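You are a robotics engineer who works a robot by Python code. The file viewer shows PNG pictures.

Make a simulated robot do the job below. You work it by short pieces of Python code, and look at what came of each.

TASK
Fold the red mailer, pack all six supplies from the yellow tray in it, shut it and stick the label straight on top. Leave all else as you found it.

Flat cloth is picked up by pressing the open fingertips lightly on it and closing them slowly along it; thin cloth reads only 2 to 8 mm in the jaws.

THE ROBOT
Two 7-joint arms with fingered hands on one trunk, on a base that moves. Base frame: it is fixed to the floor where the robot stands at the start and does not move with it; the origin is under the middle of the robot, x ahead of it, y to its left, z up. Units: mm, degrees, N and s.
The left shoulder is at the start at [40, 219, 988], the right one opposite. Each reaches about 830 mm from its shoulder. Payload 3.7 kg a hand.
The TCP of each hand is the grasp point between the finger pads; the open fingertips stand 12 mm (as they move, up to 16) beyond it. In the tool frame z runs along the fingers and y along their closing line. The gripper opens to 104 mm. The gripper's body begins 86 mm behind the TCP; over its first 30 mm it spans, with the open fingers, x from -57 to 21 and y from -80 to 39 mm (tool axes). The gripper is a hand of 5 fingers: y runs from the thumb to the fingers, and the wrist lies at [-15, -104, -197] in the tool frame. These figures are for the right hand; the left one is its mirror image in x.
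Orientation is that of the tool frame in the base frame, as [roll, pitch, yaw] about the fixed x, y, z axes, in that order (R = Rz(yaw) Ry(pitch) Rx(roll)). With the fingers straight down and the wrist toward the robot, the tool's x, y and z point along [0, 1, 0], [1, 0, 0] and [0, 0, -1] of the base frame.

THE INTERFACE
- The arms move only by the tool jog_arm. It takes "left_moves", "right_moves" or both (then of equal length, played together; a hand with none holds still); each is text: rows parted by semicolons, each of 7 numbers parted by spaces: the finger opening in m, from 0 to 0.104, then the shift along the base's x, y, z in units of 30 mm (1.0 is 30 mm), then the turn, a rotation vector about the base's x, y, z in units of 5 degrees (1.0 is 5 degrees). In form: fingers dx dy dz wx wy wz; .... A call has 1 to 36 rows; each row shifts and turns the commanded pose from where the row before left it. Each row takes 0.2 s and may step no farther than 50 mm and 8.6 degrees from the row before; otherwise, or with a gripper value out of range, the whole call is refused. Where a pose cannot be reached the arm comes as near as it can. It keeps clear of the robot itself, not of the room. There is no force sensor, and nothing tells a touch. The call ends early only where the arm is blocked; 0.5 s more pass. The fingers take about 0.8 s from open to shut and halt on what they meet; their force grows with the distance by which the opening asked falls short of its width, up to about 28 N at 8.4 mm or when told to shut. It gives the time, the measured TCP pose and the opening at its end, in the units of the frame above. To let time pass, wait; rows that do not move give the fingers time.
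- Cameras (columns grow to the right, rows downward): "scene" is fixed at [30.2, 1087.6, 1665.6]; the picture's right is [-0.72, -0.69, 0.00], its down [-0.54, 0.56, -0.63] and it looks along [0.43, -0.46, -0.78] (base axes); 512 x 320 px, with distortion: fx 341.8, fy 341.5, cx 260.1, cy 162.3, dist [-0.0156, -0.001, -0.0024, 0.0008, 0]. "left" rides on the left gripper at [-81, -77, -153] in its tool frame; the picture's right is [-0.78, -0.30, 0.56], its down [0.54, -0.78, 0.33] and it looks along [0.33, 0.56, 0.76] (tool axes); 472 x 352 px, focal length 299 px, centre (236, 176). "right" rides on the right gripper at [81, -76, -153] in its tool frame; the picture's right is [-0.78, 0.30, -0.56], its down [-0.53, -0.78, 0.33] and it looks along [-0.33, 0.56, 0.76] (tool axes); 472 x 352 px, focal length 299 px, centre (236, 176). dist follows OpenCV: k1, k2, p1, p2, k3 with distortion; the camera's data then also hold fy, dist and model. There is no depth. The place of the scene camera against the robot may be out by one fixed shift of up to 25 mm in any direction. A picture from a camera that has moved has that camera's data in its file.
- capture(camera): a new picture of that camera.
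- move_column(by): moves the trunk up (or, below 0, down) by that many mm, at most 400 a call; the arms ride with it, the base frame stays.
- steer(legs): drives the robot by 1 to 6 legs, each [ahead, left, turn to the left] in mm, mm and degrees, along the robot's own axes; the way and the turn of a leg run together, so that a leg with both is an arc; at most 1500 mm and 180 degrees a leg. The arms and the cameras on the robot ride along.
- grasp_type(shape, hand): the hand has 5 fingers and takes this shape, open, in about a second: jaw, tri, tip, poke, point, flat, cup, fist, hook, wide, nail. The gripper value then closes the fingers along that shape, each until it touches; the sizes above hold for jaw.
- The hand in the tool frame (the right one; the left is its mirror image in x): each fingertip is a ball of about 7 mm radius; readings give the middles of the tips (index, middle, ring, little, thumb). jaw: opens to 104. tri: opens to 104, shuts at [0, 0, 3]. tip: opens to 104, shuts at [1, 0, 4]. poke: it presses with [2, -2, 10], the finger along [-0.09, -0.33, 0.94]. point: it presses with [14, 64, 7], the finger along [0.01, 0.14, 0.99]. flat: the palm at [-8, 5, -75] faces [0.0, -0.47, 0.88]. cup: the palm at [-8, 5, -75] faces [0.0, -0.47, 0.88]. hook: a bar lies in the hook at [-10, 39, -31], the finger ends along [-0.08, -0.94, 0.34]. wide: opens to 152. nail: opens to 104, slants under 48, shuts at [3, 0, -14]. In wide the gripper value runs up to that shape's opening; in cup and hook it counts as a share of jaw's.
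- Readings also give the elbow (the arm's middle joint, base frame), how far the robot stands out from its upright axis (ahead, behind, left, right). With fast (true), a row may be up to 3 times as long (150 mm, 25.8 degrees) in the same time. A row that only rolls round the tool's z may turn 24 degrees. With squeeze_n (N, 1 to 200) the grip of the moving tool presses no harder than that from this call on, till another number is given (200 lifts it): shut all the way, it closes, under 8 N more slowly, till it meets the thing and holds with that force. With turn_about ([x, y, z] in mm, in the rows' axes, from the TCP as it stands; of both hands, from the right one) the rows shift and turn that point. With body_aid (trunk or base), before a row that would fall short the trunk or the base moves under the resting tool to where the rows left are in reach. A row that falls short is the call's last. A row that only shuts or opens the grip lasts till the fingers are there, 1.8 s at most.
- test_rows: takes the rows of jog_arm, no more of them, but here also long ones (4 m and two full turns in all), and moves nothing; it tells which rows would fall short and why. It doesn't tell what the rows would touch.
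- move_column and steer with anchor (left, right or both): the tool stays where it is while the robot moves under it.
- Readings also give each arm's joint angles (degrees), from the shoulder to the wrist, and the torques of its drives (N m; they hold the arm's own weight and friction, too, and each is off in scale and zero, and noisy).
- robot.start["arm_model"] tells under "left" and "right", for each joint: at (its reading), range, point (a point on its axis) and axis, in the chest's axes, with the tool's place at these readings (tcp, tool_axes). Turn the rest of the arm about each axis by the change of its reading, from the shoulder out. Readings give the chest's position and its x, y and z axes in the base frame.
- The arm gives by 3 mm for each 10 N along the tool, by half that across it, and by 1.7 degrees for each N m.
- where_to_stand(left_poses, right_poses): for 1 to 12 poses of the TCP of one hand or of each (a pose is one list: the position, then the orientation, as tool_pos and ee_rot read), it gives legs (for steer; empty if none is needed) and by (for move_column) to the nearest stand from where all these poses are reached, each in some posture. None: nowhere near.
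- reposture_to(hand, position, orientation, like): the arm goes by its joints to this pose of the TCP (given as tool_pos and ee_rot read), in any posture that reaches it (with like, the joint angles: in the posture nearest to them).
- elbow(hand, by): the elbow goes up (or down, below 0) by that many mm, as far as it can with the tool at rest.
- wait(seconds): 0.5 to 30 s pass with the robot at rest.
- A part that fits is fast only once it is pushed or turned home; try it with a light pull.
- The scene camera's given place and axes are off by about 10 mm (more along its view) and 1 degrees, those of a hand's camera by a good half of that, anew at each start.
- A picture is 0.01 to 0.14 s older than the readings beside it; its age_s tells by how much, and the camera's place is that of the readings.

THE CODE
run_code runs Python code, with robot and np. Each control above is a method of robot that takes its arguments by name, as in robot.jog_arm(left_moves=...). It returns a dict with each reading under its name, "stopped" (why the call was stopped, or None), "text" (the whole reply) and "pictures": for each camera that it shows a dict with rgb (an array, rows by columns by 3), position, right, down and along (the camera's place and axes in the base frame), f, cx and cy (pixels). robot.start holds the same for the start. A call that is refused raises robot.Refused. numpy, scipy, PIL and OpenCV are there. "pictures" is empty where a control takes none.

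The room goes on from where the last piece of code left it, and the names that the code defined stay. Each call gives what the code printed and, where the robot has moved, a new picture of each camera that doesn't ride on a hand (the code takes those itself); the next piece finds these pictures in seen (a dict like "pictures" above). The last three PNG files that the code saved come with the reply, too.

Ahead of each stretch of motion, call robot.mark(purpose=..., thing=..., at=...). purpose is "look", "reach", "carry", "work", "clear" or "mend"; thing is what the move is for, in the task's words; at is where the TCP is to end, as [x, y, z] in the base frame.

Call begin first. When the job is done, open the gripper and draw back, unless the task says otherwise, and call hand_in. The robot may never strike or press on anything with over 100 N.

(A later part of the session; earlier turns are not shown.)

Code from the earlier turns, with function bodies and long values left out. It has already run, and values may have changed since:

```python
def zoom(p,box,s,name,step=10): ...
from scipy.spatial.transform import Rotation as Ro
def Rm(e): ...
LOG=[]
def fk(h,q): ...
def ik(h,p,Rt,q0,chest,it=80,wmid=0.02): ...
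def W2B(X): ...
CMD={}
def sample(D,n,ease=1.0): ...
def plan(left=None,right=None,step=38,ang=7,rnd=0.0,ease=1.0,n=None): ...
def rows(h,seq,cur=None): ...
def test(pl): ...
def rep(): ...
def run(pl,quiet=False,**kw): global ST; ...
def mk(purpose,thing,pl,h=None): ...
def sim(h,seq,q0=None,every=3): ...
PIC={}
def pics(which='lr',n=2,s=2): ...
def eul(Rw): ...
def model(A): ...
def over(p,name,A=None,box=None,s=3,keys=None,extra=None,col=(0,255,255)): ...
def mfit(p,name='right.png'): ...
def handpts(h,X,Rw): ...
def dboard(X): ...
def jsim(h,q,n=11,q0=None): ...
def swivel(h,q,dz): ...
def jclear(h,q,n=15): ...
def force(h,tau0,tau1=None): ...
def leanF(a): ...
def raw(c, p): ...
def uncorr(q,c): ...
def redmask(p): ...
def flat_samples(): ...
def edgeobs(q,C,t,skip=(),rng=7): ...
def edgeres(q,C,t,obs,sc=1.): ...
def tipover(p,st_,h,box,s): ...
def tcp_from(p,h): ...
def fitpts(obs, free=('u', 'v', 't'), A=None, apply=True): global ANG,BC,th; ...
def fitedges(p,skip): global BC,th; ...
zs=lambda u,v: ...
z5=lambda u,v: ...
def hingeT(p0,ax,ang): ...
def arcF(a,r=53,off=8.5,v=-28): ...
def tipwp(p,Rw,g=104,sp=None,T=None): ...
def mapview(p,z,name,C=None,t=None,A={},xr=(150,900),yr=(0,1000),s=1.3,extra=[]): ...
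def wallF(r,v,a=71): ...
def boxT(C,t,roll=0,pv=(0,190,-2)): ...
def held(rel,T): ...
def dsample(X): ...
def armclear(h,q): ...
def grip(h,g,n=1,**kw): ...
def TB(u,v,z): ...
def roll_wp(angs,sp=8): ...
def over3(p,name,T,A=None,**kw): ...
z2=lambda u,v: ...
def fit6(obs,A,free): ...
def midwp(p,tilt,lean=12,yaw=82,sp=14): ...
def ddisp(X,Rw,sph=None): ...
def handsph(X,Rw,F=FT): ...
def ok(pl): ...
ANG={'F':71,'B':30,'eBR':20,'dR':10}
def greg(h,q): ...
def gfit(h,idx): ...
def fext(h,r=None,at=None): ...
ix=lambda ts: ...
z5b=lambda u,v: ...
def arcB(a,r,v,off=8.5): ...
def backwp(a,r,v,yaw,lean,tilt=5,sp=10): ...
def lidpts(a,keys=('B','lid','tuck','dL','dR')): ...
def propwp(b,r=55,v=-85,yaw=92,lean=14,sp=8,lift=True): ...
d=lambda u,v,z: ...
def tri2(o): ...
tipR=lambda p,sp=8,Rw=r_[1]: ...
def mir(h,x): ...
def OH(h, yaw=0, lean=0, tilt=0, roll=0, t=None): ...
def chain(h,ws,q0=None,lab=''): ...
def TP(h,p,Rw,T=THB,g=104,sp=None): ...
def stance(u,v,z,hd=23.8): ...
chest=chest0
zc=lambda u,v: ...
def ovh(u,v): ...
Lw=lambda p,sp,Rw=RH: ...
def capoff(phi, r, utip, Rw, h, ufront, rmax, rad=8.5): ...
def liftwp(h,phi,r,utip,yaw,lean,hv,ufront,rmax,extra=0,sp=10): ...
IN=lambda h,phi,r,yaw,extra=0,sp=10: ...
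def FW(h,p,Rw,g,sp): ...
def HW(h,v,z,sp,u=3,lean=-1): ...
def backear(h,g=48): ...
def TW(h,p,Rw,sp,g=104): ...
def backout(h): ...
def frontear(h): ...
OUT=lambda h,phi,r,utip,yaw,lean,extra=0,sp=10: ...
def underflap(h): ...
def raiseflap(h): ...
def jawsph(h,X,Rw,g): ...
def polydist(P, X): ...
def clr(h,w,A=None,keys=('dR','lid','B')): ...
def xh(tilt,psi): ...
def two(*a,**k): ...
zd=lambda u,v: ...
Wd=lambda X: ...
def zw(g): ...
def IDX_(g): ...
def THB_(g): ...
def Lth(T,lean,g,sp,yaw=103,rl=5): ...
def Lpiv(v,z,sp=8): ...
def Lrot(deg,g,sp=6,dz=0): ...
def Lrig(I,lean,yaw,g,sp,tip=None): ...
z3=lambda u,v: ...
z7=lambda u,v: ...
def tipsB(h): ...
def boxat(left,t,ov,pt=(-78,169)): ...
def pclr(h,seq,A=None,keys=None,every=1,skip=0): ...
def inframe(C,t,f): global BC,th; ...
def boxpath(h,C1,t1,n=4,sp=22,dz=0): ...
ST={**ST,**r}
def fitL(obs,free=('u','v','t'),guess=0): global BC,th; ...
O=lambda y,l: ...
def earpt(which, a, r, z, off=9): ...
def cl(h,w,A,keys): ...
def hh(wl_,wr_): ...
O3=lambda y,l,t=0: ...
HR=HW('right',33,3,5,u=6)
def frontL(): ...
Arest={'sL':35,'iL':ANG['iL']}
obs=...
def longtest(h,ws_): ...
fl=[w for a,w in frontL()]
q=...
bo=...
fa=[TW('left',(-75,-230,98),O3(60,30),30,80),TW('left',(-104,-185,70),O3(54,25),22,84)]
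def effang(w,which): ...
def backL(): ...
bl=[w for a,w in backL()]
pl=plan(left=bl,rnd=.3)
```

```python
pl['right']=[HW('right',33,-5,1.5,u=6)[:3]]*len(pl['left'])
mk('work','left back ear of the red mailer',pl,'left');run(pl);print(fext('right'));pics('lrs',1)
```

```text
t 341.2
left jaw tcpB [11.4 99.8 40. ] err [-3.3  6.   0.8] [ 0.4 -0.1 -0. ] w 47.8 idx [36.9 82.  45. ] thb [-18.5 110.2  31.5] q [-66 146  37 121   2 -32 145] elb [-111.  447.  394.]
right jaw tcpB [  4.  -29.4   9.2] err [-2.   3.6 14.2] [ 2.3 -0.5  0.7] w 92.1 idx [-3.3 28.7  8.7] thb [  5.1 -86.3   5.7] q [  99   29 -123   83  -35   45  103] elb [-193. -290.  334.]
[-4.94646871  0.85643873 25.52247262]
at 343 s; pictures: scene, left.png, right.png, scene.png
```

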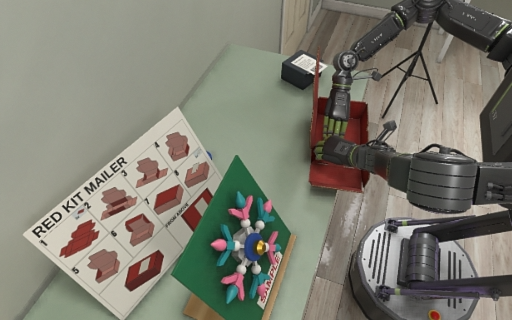

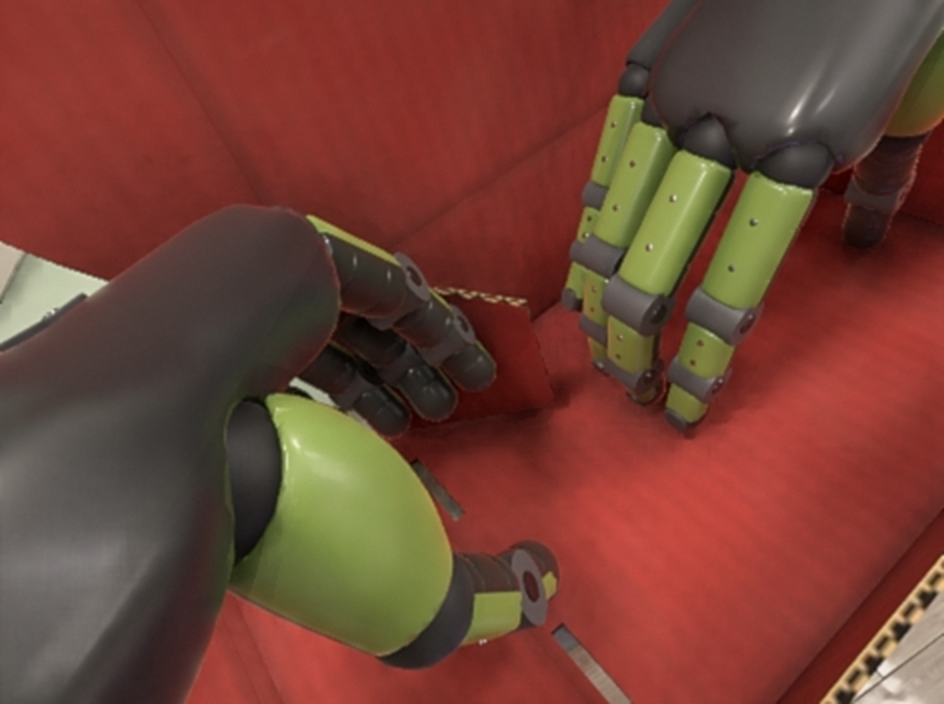

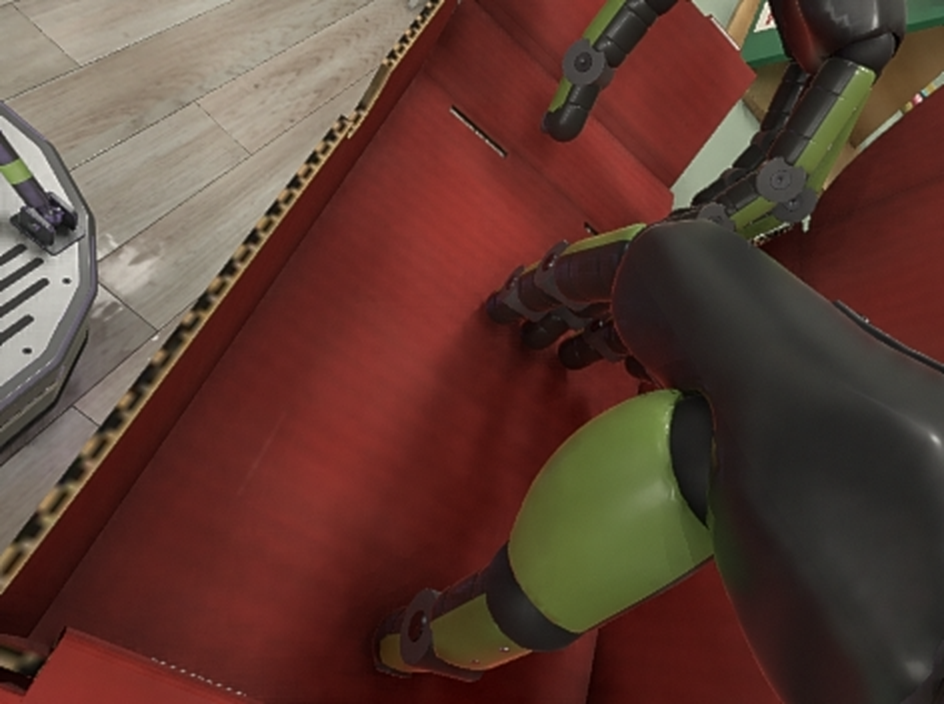

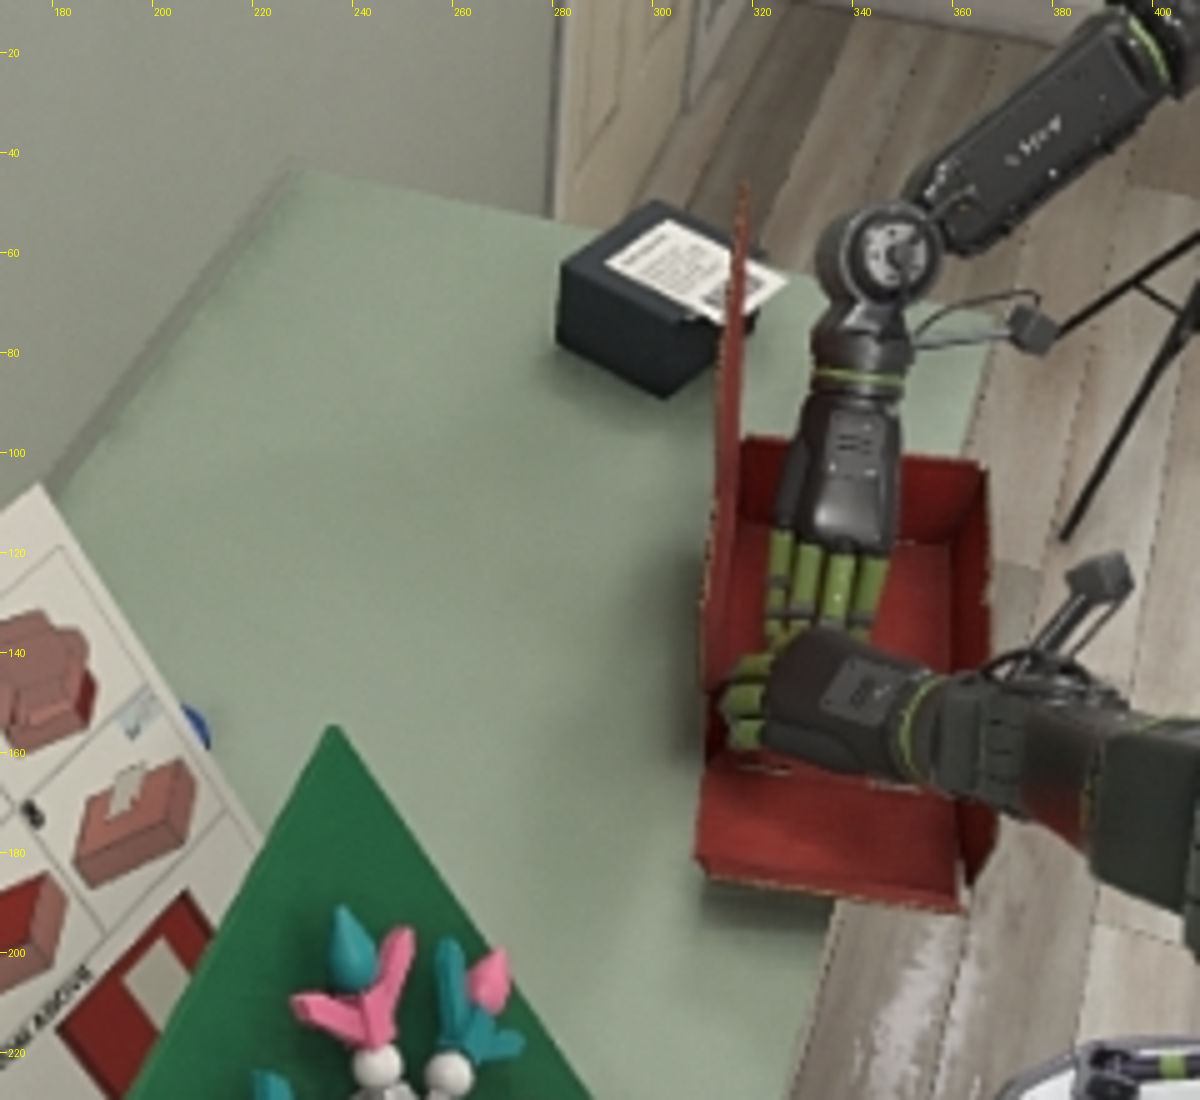

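```python
obs=[(PIC['l'],('eBL',3),z2(528,306)),(PIC['l'],('eBL',2),z2(555,405)),(PIC['l'],(25,111.5,0),z2(459,518)),(PIC['l'],(56,111.5,0),z2(416,463)),(PIC['l'],(-25,111.5,0),z2(558,627))]
fitpts(obs,free=('u','v','eBL'),A={**ANG,'eBL':135},apply=False)
for dv in (6,10):
    w=FW('left',earpt('B',140+dv,56,44,9),O3(22,10,29),48,8);longtest('left',[w]);effang.a0=130;print(effang(w,'B'),cl('left',w,{},['dL','lid','B','base']),hh(w,HR))
```

```text
{'u': np.float64(1.8), 'v': np.float64(-1.4), 'eBL': np.float64(135.8)} res [-0.6  0.7  1.9 -0.7  0.9 -0.8 -0.8 -0.4 -0.4  0.9]
every row is in reach
left 
162 {'dL': 9, 'lid': 5, 'B': 2, 'base': 21} 35
every row is in reach
left 
170 {'dL': 7, 'lid': 2, 'B': -1, 'base': 21} 33
at 345 s; pictures: scene
```

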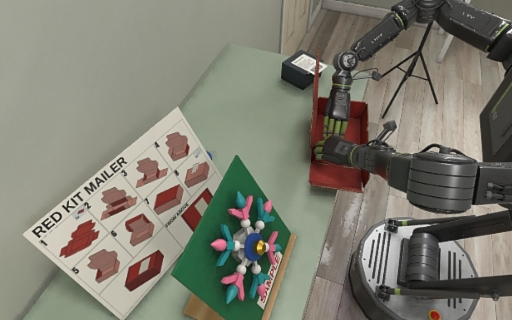

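```python
w=FW('left',earpt('B',143,56,44,9),O3(21,10,28),48,6);effang.a0=130;print(effang(w,'B'))
pl=plan(left=[w]);ok(pl);mk('work','left back ear of the red mailer',pl);run(pl);pics('l',1)
Pl=PIC['l'];zoom(Pl,(200,110,330,240),8,'a.png',10)
```

```text
154
t 348.8
left jaw tcpB [13.7 97.3 39. ] err [-3.1  5.7  0.1] [ 0.3 -0.1  0. ] w 47.9 idx [39.1 79.5 44.4] thb [-16.3 107.5  30.6] q [-67 146  36 119  -5 -29 152] elb [-108.  451.  391.]
right jaw tcpB [  4.2 -29.1   9.2] err [-1.8  3.9 14.2] [ 2.3 -0.5  0.7] w 92.3 idx [-3.1 28.9  8.7] thb [  4.1 -86.1   6. ] q [  98   29 -123   83  -35   45  103] elb [-193. -290.  334.]
at 349 s; pictures: scene, left.png, a.png
```

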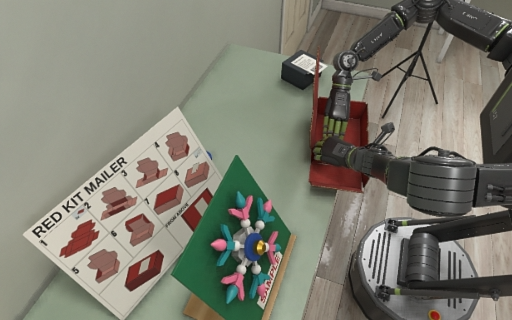

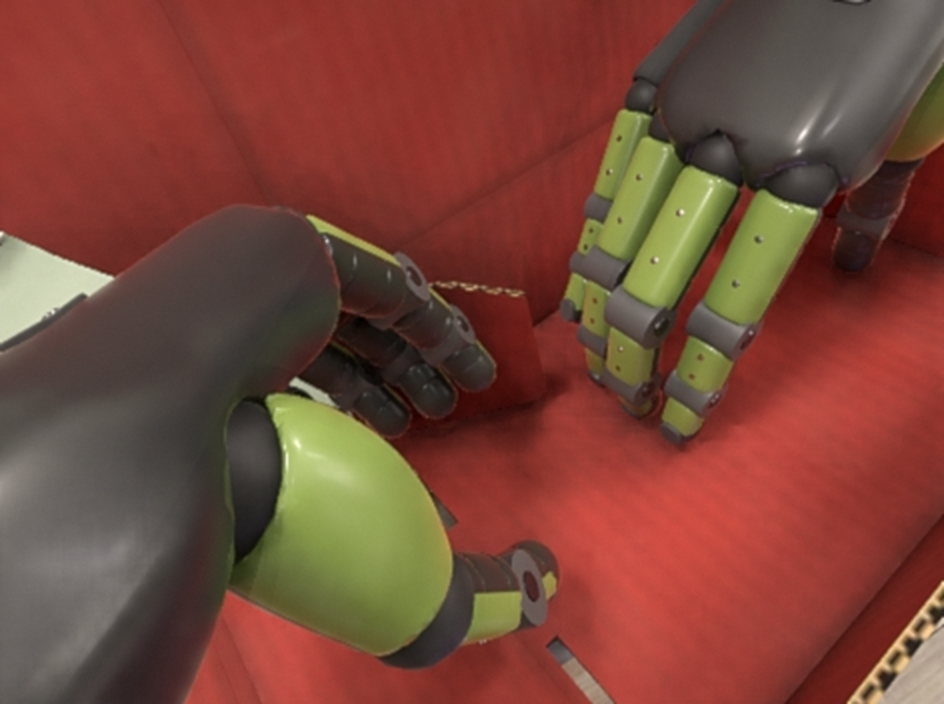

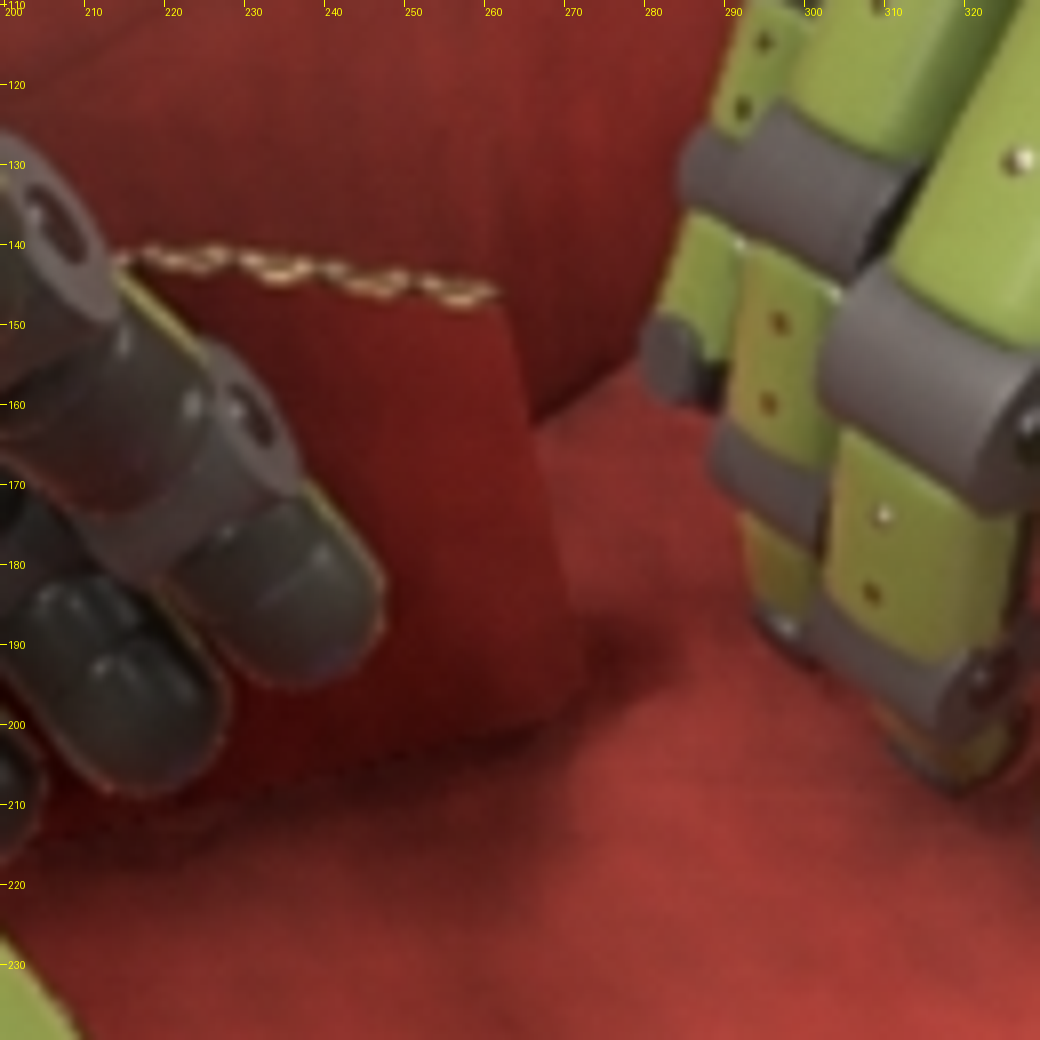

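```python
obs=[(Pl,('eBL',3),np.array([261.5,146.5])),(Pl,('eBL',2),np.array([272.5,196])),(Pl,(25,111.5,0),z2(452,524)),(Pl,(-25,111.5,0),z2(552,641))]
fitpts(obs,free=('u','v','eBL'),A={**ANG,'eBL':143},apply=False)
bo=[FW('left',earpt('B',120,56,52,10),O3(22,9,26),48,16),FW('left',earpt('B',90,55,80,13),O3(28,12,20),50,20),FW('left',(0,-190,125),O3(44,24,8),62,28)]
for thb,o in [((-45,-280,112),O3(56,36)),((-55,-265,112),O3(52,32)),((-60,-250,112),O3(56,30))]:
    w=TW('left',thb,o,30,80);q=chain('left',[w],q0=[-34,90,20,130,126,-9,-47]);q=chain('left',[w],q0=[50,62,-74,141,21,-43,52])
    longtest('left',bo+[w]+fa[1:]+fl[:-1]+underflap('left')+raiseflap('left'))
```

```text
{'u': np.float64(1.3), 'v': np.float64(-0.2), 'eBL': np.float64(145.3)} res [ 0.5  0.5  1.9 -0.9 -0.3  0.8 -2.  -0.4]
 l [-24. 249. 142.] [-12  72   8 131  95 -26 -22] e0 elb [-339.  621.  207.] wr [-124.  424.  240.] smp 300
 l [-24. 249. 142.] [ 57  91 -72 132 123  -8 -43] e0 elb [-321.  632.  301.] wr [-124.  424.  241.] smp 300
left hand would fall short: row 5, 9, 10, 11, 12, 13, 14, 15, 16, 17, 18, 19, 20, 21, 22 (row 5: joint 4 at its end (1 is at the shoulder); short by 11.0 mm and 1.0 degrees; another posture of the arm reaches the last pose; with body_aid the robot looks for a place from which the rows are in reach)
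left 
 l [-31. 234. 140.] [-27  97  11 137  34  -9  51] e0 elb [-300.  626.  332.] wr [-138.  395.  252.] smp 317
 l [-31. 234. 140.] [ 54  88 -67 137  59 -14  23] e0 elb [-309.  630.  294.] wr [-138.  395.  252.] smp 317
left hand would fall short: row 5, 9, 10, 11, 12, 13, 14, 15, 16, 17, 18, 19, 20, 21, 22 (row 5: joint 4 at its end (1 is at the shoulder); short by 13.0 mm and 1.0 degrees; another posture of the arm reaches the last pose; with body_aid the robot looks for a place from which the rows are in reach)
left 
 l [-37. 217. 138.] [-27 121   2 136 113  17 -18] e0 elb [-253.  575.  441.] wr [-131.  382.  257.] smp 312
 l [-37. 217. 138.] [ 59  85 -69 136  69 -18  13] e0 elb [-293.  625.  286.] wr [-131.  382.  257.] smp 312
left hand would fall short: row 5, 9, 10, 11, 12, 13, 14, 15, 16, 17, 18, 19, 20, 21, 22 (row 5: joint 4 at its end (1 is at the shoulder); short by 10.0 mm and 1.0 degrees; another posture of the arm reaches the last pose; with body_aid the robot looks for a place from which the rows are in reach)
left
at 352 s; pictures: scene
```

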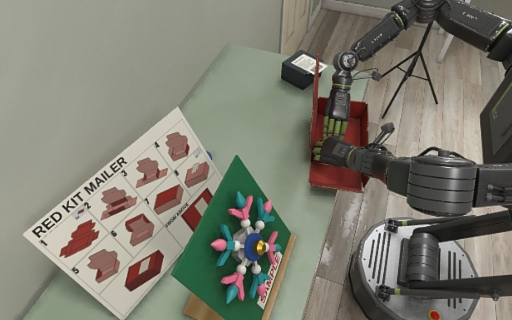

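```python
w=TW('left',(-52,-262,112),O3(52,31),30,80)
pl=plan(left=bo+[w],rnd=.35);pclr('left',pl['left'],A={'eBL':93},keys=['dL','lid','iL','eFL','F','B']);ok(pl);mk('reach','left front ear of the red mailer',pl);run(pl);pics('lr',1)
def jpath(h,q0,q1,n=8):
    c,A=chest();out=[]
    for s in np.linspace(0,1,n):
        x,Rr,ps,_=fk(h,np.array(q0)+(np.array(q1)-np.array(q0))*s);out.append((A@x+c,A@Rr,CMD[h][2]))
    print([W2B(o[0]).round().astype(int).tolist() for o in out]);return out
for thb,o in [((-100,-185,85),O3(60,22)),((-96,-190,100),O3(62,20)),((-102,-174,50),O3(56,22)),((-80,-225,108),O3(58,26))]:
    w=TW('left',thb,o,30,80);q=chain('left',[w],q0=[50,62,-74,141,21,-43,52]);pclr('left',jpath('left',ST['left_joint angles'],q),A={'eBL':93})
```

```text
left 10 {'dL': (11, 0), 'lid': (10, 0), 'iL': (27, 6), 'eFL': (40, 1), 'B': (10, 0), 'tab': (28, 0)}
t 356.4
left jaw tcpB [-30.7 237.4 139.3] err [-3.2  6.8  0.4] [ 0.  -0.4 -0. ] w 81.4 idx [ -9.  200.2 160. ] thb [-54.9 269.  111.7] q [-21 106   2 137 -21  -8 110] elb [-286.  612.  374.]
right jaw tcpB [  4.  -28.9   9.3] err [-2.   4.1 14.3] [ 2.4 -0.5  0.6] w 92.3 idx [-3.2 29.2  8.9] thb [  4.6 -85.3   6.3] q [  98   29 -123   83  -35   45  103] elb [-196. -294.  331.]
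 l [-78. 147. 105.] [ 59  68 -69 141  49 -39  32] e0 elb [-224.  587.  237.] wr [-151.  303.  249.] smp 338
[[-32, 236, 140], [-15, 256, 149], [-6, 266, 150], [-4, 261, 144], [-9, 242, 134], [-23, 212, 124], [-46, 178, 115], [-78, 147, 105]]
left 8 {'eFL': (25, 7), 'iL': (32, 5)}
 l [-75. 151. 119.] [ 64  68 -69 139  60 -41  25] e0 elb [-219.  586.  248.] wr [-140.  304.  268.] smp 333
[[-32, 236, 140], [-12, 258, 153], [0, 269, 156], [4, 266, 151], [-1, 247, 143], [-16, 216, 134], [-41, 181, 126], [-75, 151, 119]]
left 8 {'eFL': (37, 7)}
 l [-78. 138.  70.] [ 50  64 -69 140  34 -42  41] e0 elb [-221.  575.  206.] wr [-161.  288.  214.] smp 343
[[-32, 236, 140], [-16, 257, 143], [-7, 266, 137], [-5, 261, 126], [-11, 241, 111], [-24, 209, 97], [-47, 172, 83], [-78, 138, 70]]
left 8 {'F': (19, 7), 'eFL': (6, 6), 'eBL': (40, 7), 'iL': (7, 5)}
 l [-58. 189. 131.] [ 61  79 -69 139  61 -28  22] e0 elb [-268.  615.  270.] wr [-141.  350.  263.] smp 325
[[-32, 236, 140], [-17, 256, 149], [-9, 269, 153], [-6, 270, 151], [-10, 261, 146], [-19, 241, 140], [-35, 216, 135], [-58, 189, 131]]
left 8 {}
at 357 s; pictures: scene, left.png, right.png
```

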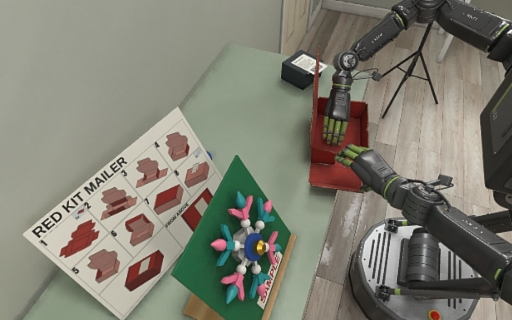

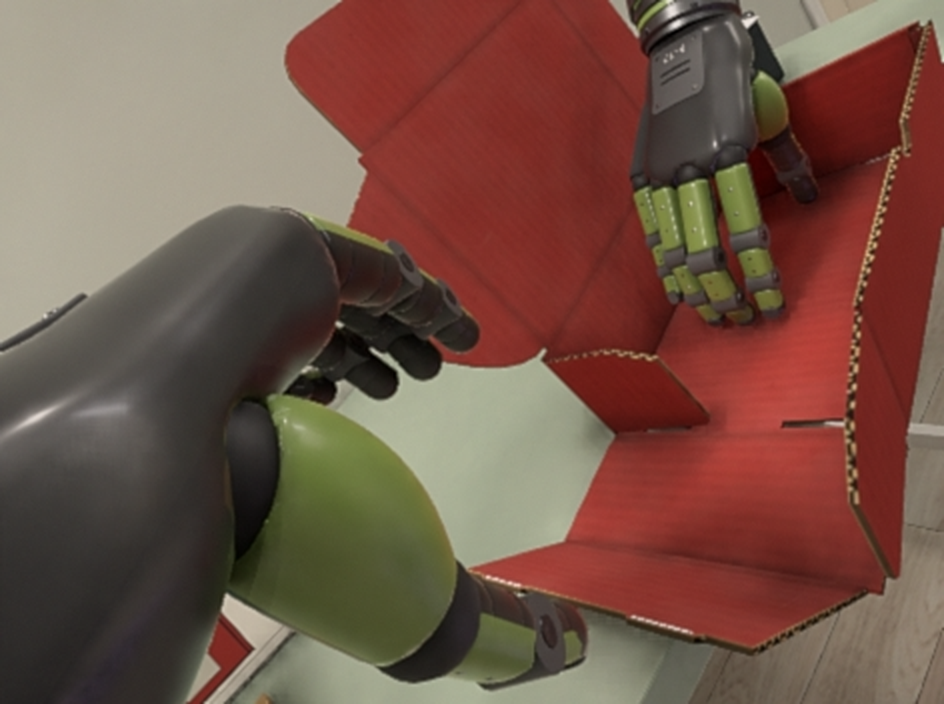

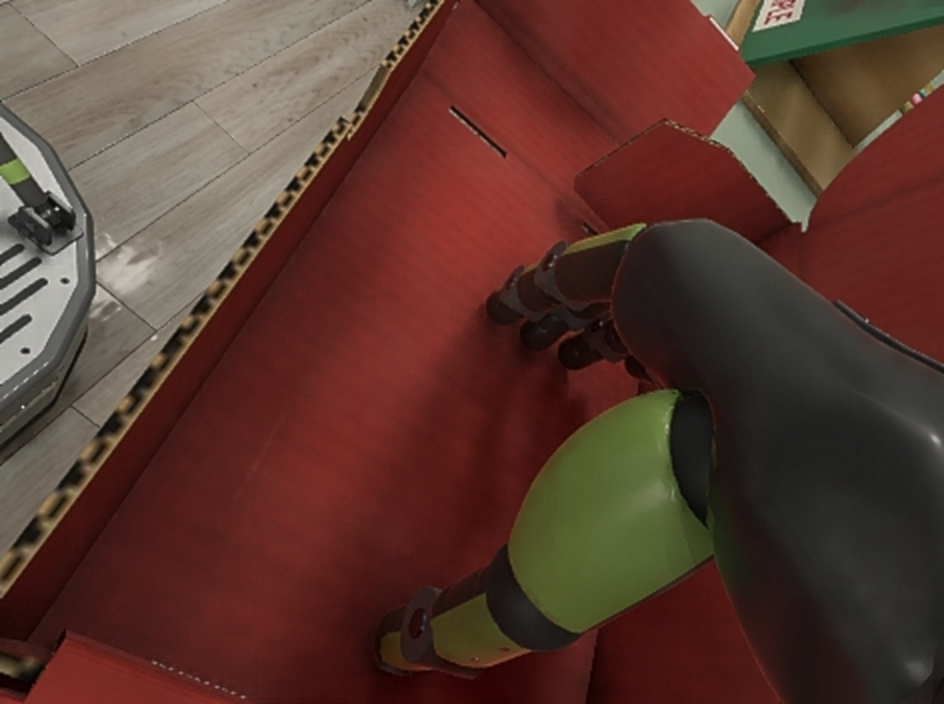

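```python
w=TW('left',(-96,-190,100),O3(62,20),30,80)
def repost(h,w,like):
    global ST
    e=Ro.from_matrix(w[1]).as_euler('xyz',degrees=True)
    r=robot.reposture_to(hand=h,position=[float(x) for x in w[0]],orientation=[float(x) for x in e],like=[float(x) for x in like]);ST={**ST,**r};LOG.append(r);CMD[h]=[w[0],w[1],CMD[h][2]];print(r['stopped']);rep()
robot.mark(purpose='reach',thing='left front ear of the red mailer',at=[float(x) for x in w[0].round()])
repost('left',w,[64,68,-69,139,60,-41,25])
obs=[(PIC['r'],(-56,111.5,0),z2(450,107)),(PIC['r'],(-25,111.5,0),z2(506,155)),(PIC['r'],('eBL',3),z2(576,182)),(PIC['r'],('eBL',4),z2(666,121)),(PIC['l'],(-25,111.5,0),z2(783,425)),(PIC['l'],(56,111.5,0),z2(647,431)),(PIC['l'],('eBL',3),z2(655,356)),(PIC['l'],('eBL',2),z2(709,420)),(PIC['l'],('eFL',3),z2(852,502)),(PIC['l'],('eFL',2),z2(892,577))]
fitpts(obs,free=('u','v','t','eBL','B','eFL','F'),A={**ANG,'eBL':95})
def frontL():
    P=[(0,19,56,22,82,42),(20,9,46,27,82,39),(45,9,36,31,80,39),(70,9,27,32,74,41),(95,9,18,29,70,44),(118,9,11,24,66,46),(131,9,9,21,64,46),(140,9,8,20,64,46)]
    return [(a,TW('left',earpt('F',a,56,z,off),O3(y,l),14 if a<130 else 10,g)) for a,off,y,l,g,z in P]
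for a,w in frontL()[3:]:
    effang.a0=a-2;print('F',a,effang(w,'F'),cl('left',w,{},['dL','lid','eBL','F','B']),hh(w,HR))
fl=[w for a,w in frontL()];longtest('left',fl+underflap('left')+raiseflap('left'))
```

```text
None
left jaw tcpB [-75.6 150.  118.2] err [-0.4 -1.  -0.6] [-0.  -0.   0.1] w 81.2 idx [-59.1 106.9 130.3] thb [-96.3 189.3  98.8] q [ 63  68 -68 140  60 -42  26] elb [-216.  584.  242.]
right jaw tcpB [  4.3 -29.2   9.3] err [-1.7  3.8 14.3] [ 2.2 -0.6  0.6] w 91.9 idx [-2.9 28.9  8.6] thb [  4.1 -84.5   5.9] q [  99   29 -123   83  -35   45  103] elb [-195. -294.  331.]
{'u': np.float64(2.1), 'v': np.float64(1.6), 't': np.float64(1.6), 'eBL': np.float64(102.4), 'B': np.float64(102.0), 'eFL': np.float64(-4.0), 'F': np.float64(84.4)} res [  1.5  -0.3   0.6  -0.9   8.3 -13.4  -0.5  17.2  -0.3  -0.3  -1.2   0.2
  30.4   0.7  15.6  -2.1   0.1  -1.1  -0.1   0.2]
pose [370.4 348.1 853.6] 34.55
F 70 70 {'dL': -3, 'lid': 8, 'eBL': 17, 'F': 28, 'B': 17} 75
F 95 96 {'dL': -7, 'lid': -6, 'eBL': 11, 'F': 18, 'B': 9} 66
F 118 124 {'dL': -2, 'lid': -6, 'eBL': 8, 'F': 19, 'B': 7} 51
F 131 138 {'dL': 4, 'lid': -2, 'eBL': 8, 'F': 17, 'B': 10} 41
F 140 148 {'dL': 11, 'lid': 2, 'eBL': 10, 'F': 15, 'B': 15} 35
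left hand would fall short: row 11, 12, 13 (row 11: joint 4 at its end (1 is at the shoulder); short by 26.0 mm and 6.0 degrees; another posture of the arm reaches the last pose; with body_aid the robot looks for a place from which the rows are in reach)
left
at 362 s; pictures: scene
```

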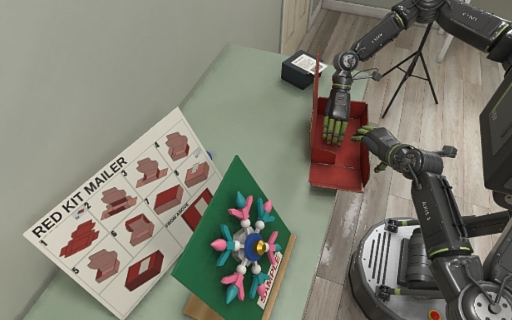

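```python
BC=np.array([369.9,346.1,853.6]);th=np.radians(32.92);ANG.update(B=83,F=84.5,eBL=95,eFL=0)
pics('l',2);over(PIC['r'],'a.png',s=3);over(PIC['l'],'b.png',s=3);print(ANG)
```

```text
{'F': 84.5, 'B': 83, 'dR': np.float64(-1.3608027988703437), 'eBR': 90, 'lid': np.float64(1.0386027552303736), 'eFR': 90, 'sR': 90, 'iR': 90, 'oR': 89, 'sL': 35, 'iL': np.float64(11.380103985829527), 'eBL': 95, 'eFL': 0}
at 364 s; pictures: left.png, a.png, b.png
```

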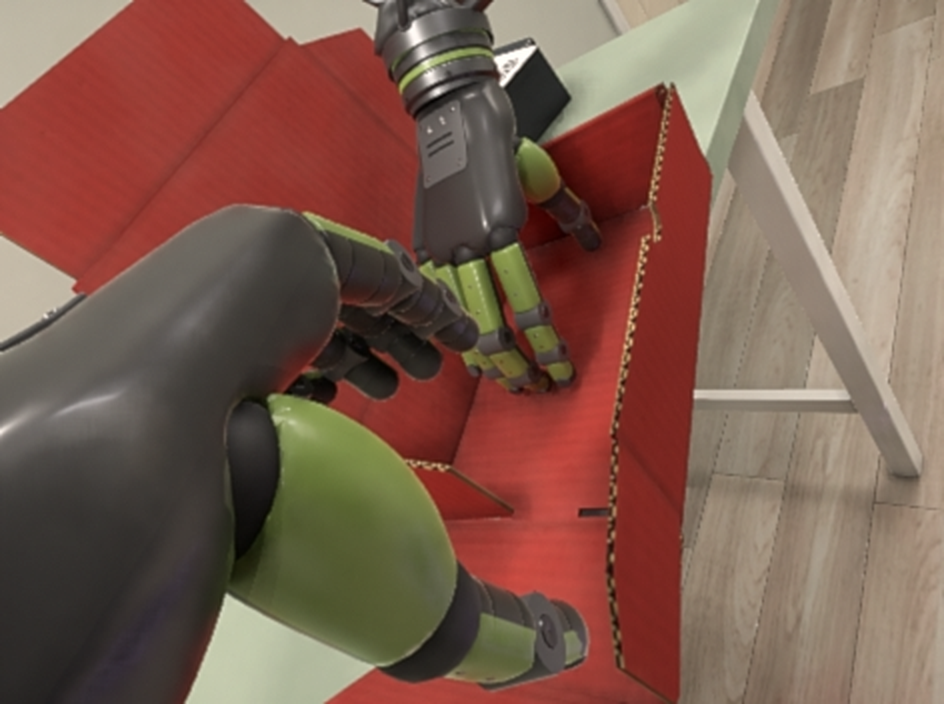

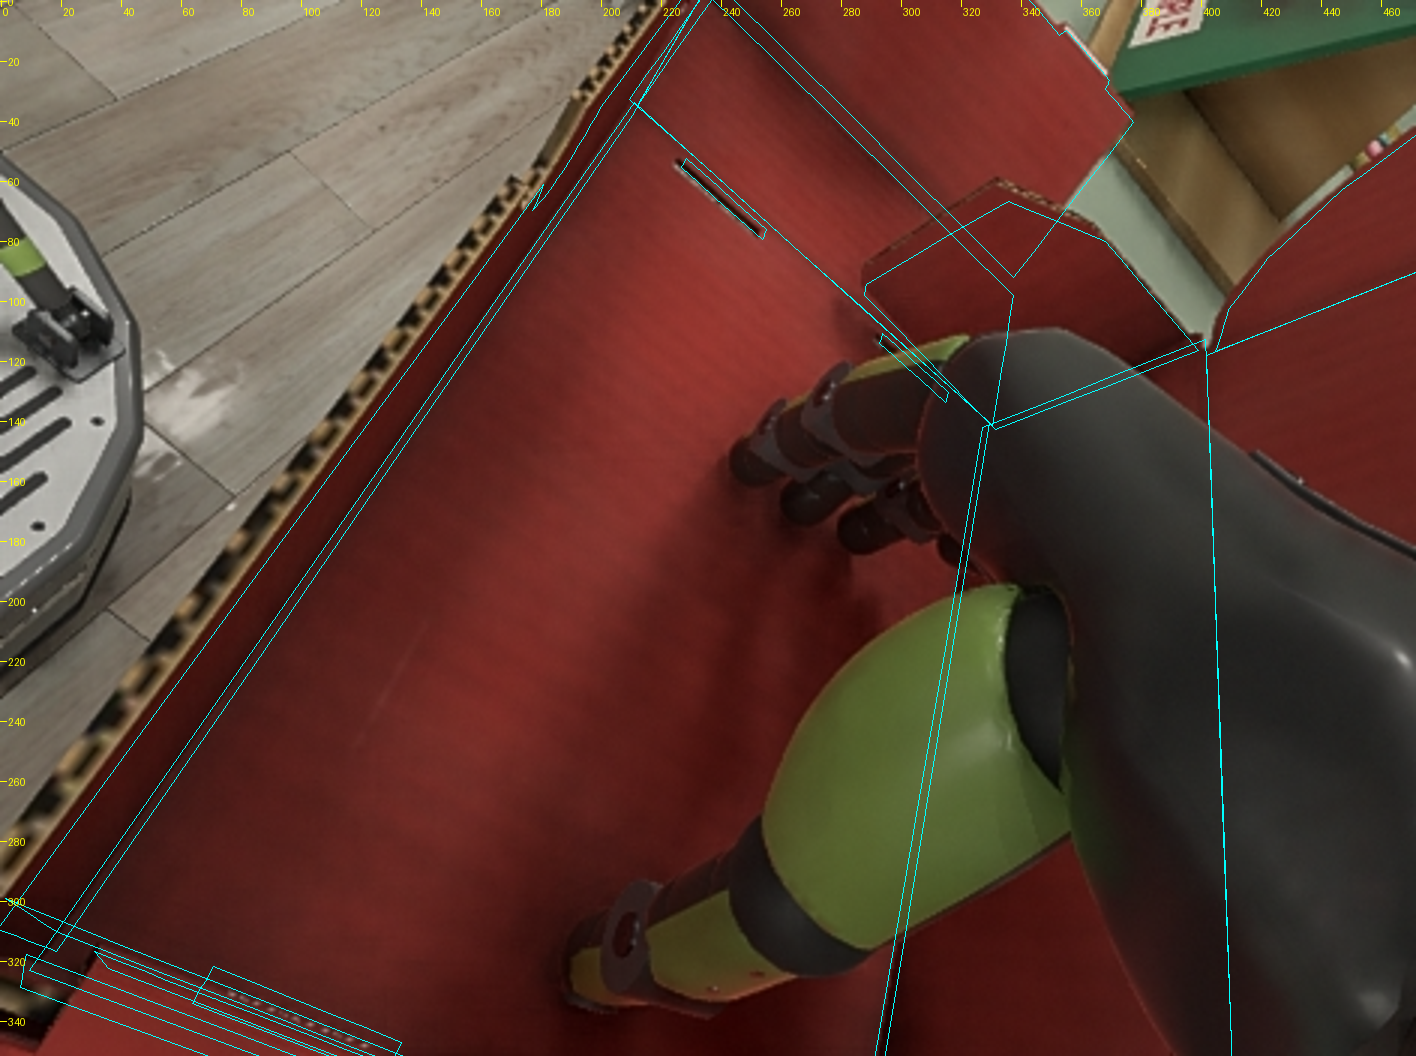

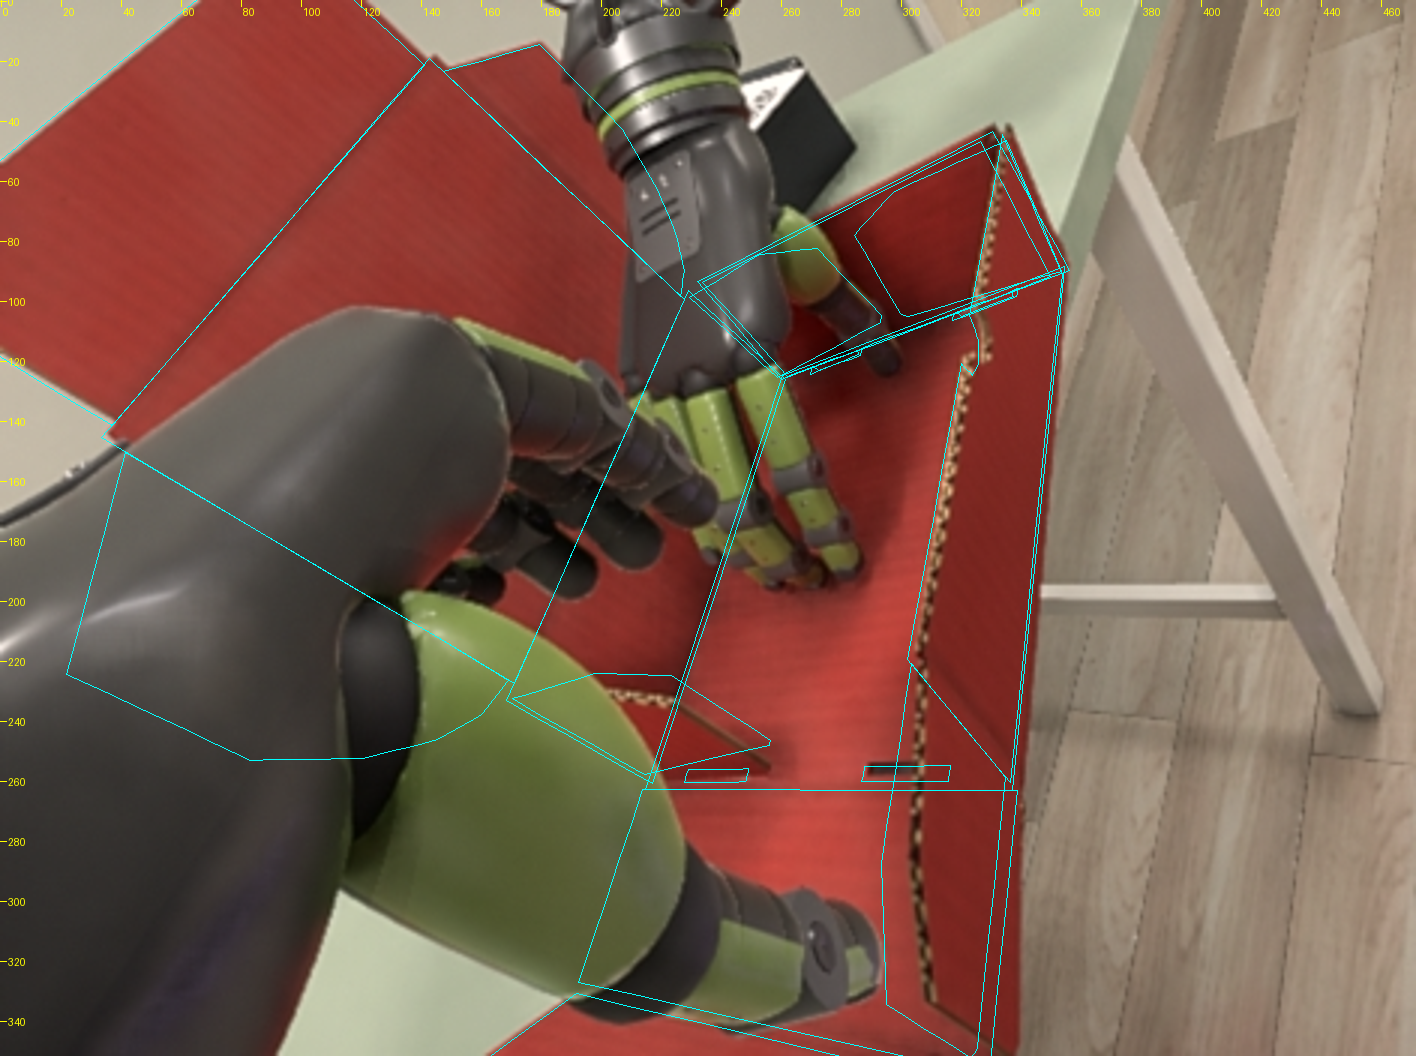

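```python
ANG.update(eBL=91,eFL=-5);BC=BC+d(-.5,-.5,0)
fl=[w for a,w in frontL()]
for a,w in frontL()[3:]:
    effang.a0=a-2;print('F',a,effang(w,'F'),cl('left',w,{},['dL','lid','eBL','F','B']),hh(w,HR))
fl=[TW('left',(-108,-176,72),O3(60,20),20,80)]+[TW('left',earpt('F',-5,56,42,17),O3(57,22),16,82)]+fl[1:]
pl=plan(left=fl,rnd=.3);pclr('left',pl['left'][:4]);ok(pl);mk('work','left front ear of the red mailer',pl);run(pl);print(fext('right'));pics('lrs',1)
```

```text
F 70 70 {'dL': 30, 'lid': 36, 'eBL': 8, 'F': 28, 'B': 37} 73
F 95 96 {'dL': 23, 'lid': 26, 'eBL': 6, 'F': 18, 'B': 27} 63
F 118 124 {'dL': 27, 'lid': 27, 'eBL': 2, 'F': 19, 'B': 28} 48
F 131 138 {'dL': 33, 'lid': 33, 'eBL': 4, 'F': 17, 'B': 33} 39
F 140 148 {'dL': 39, 'lid': 38, 'eBL': 8, 'F': 15, 'B': 38} 33
left 4 {'F': (16, 3), 'eFL': (9, 3), 'eBL': (38, 3)}
t 370.6
left jaw tcpB [-2.4 71.  62.4] err [ 0.7 -0.2  0.4] [ 0.1 -0.  -0.1] w 65.7 idx [34.2 59.  71.6] thb [-41.6  76.8  44.3] q [  42   18  -62  124   -6 -102   63] elb [-163.  373.   77.]
right jaw tcpB [  4.2 -28.9   9.1] err [-1.7  3.7 14.1] [ 2.1 -0.5  0.4] w 89.6 idx [-2.8 29.1  8.4] thb [  4.6 -85.    6.5] q [  99   29 -123   83  -36   44  103] elb [-195. -289.  332.]
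[-3.92085357  1.49226615 25.37023553]
at 372 s; pictures: scene, left.png, right.png, scene.png
```

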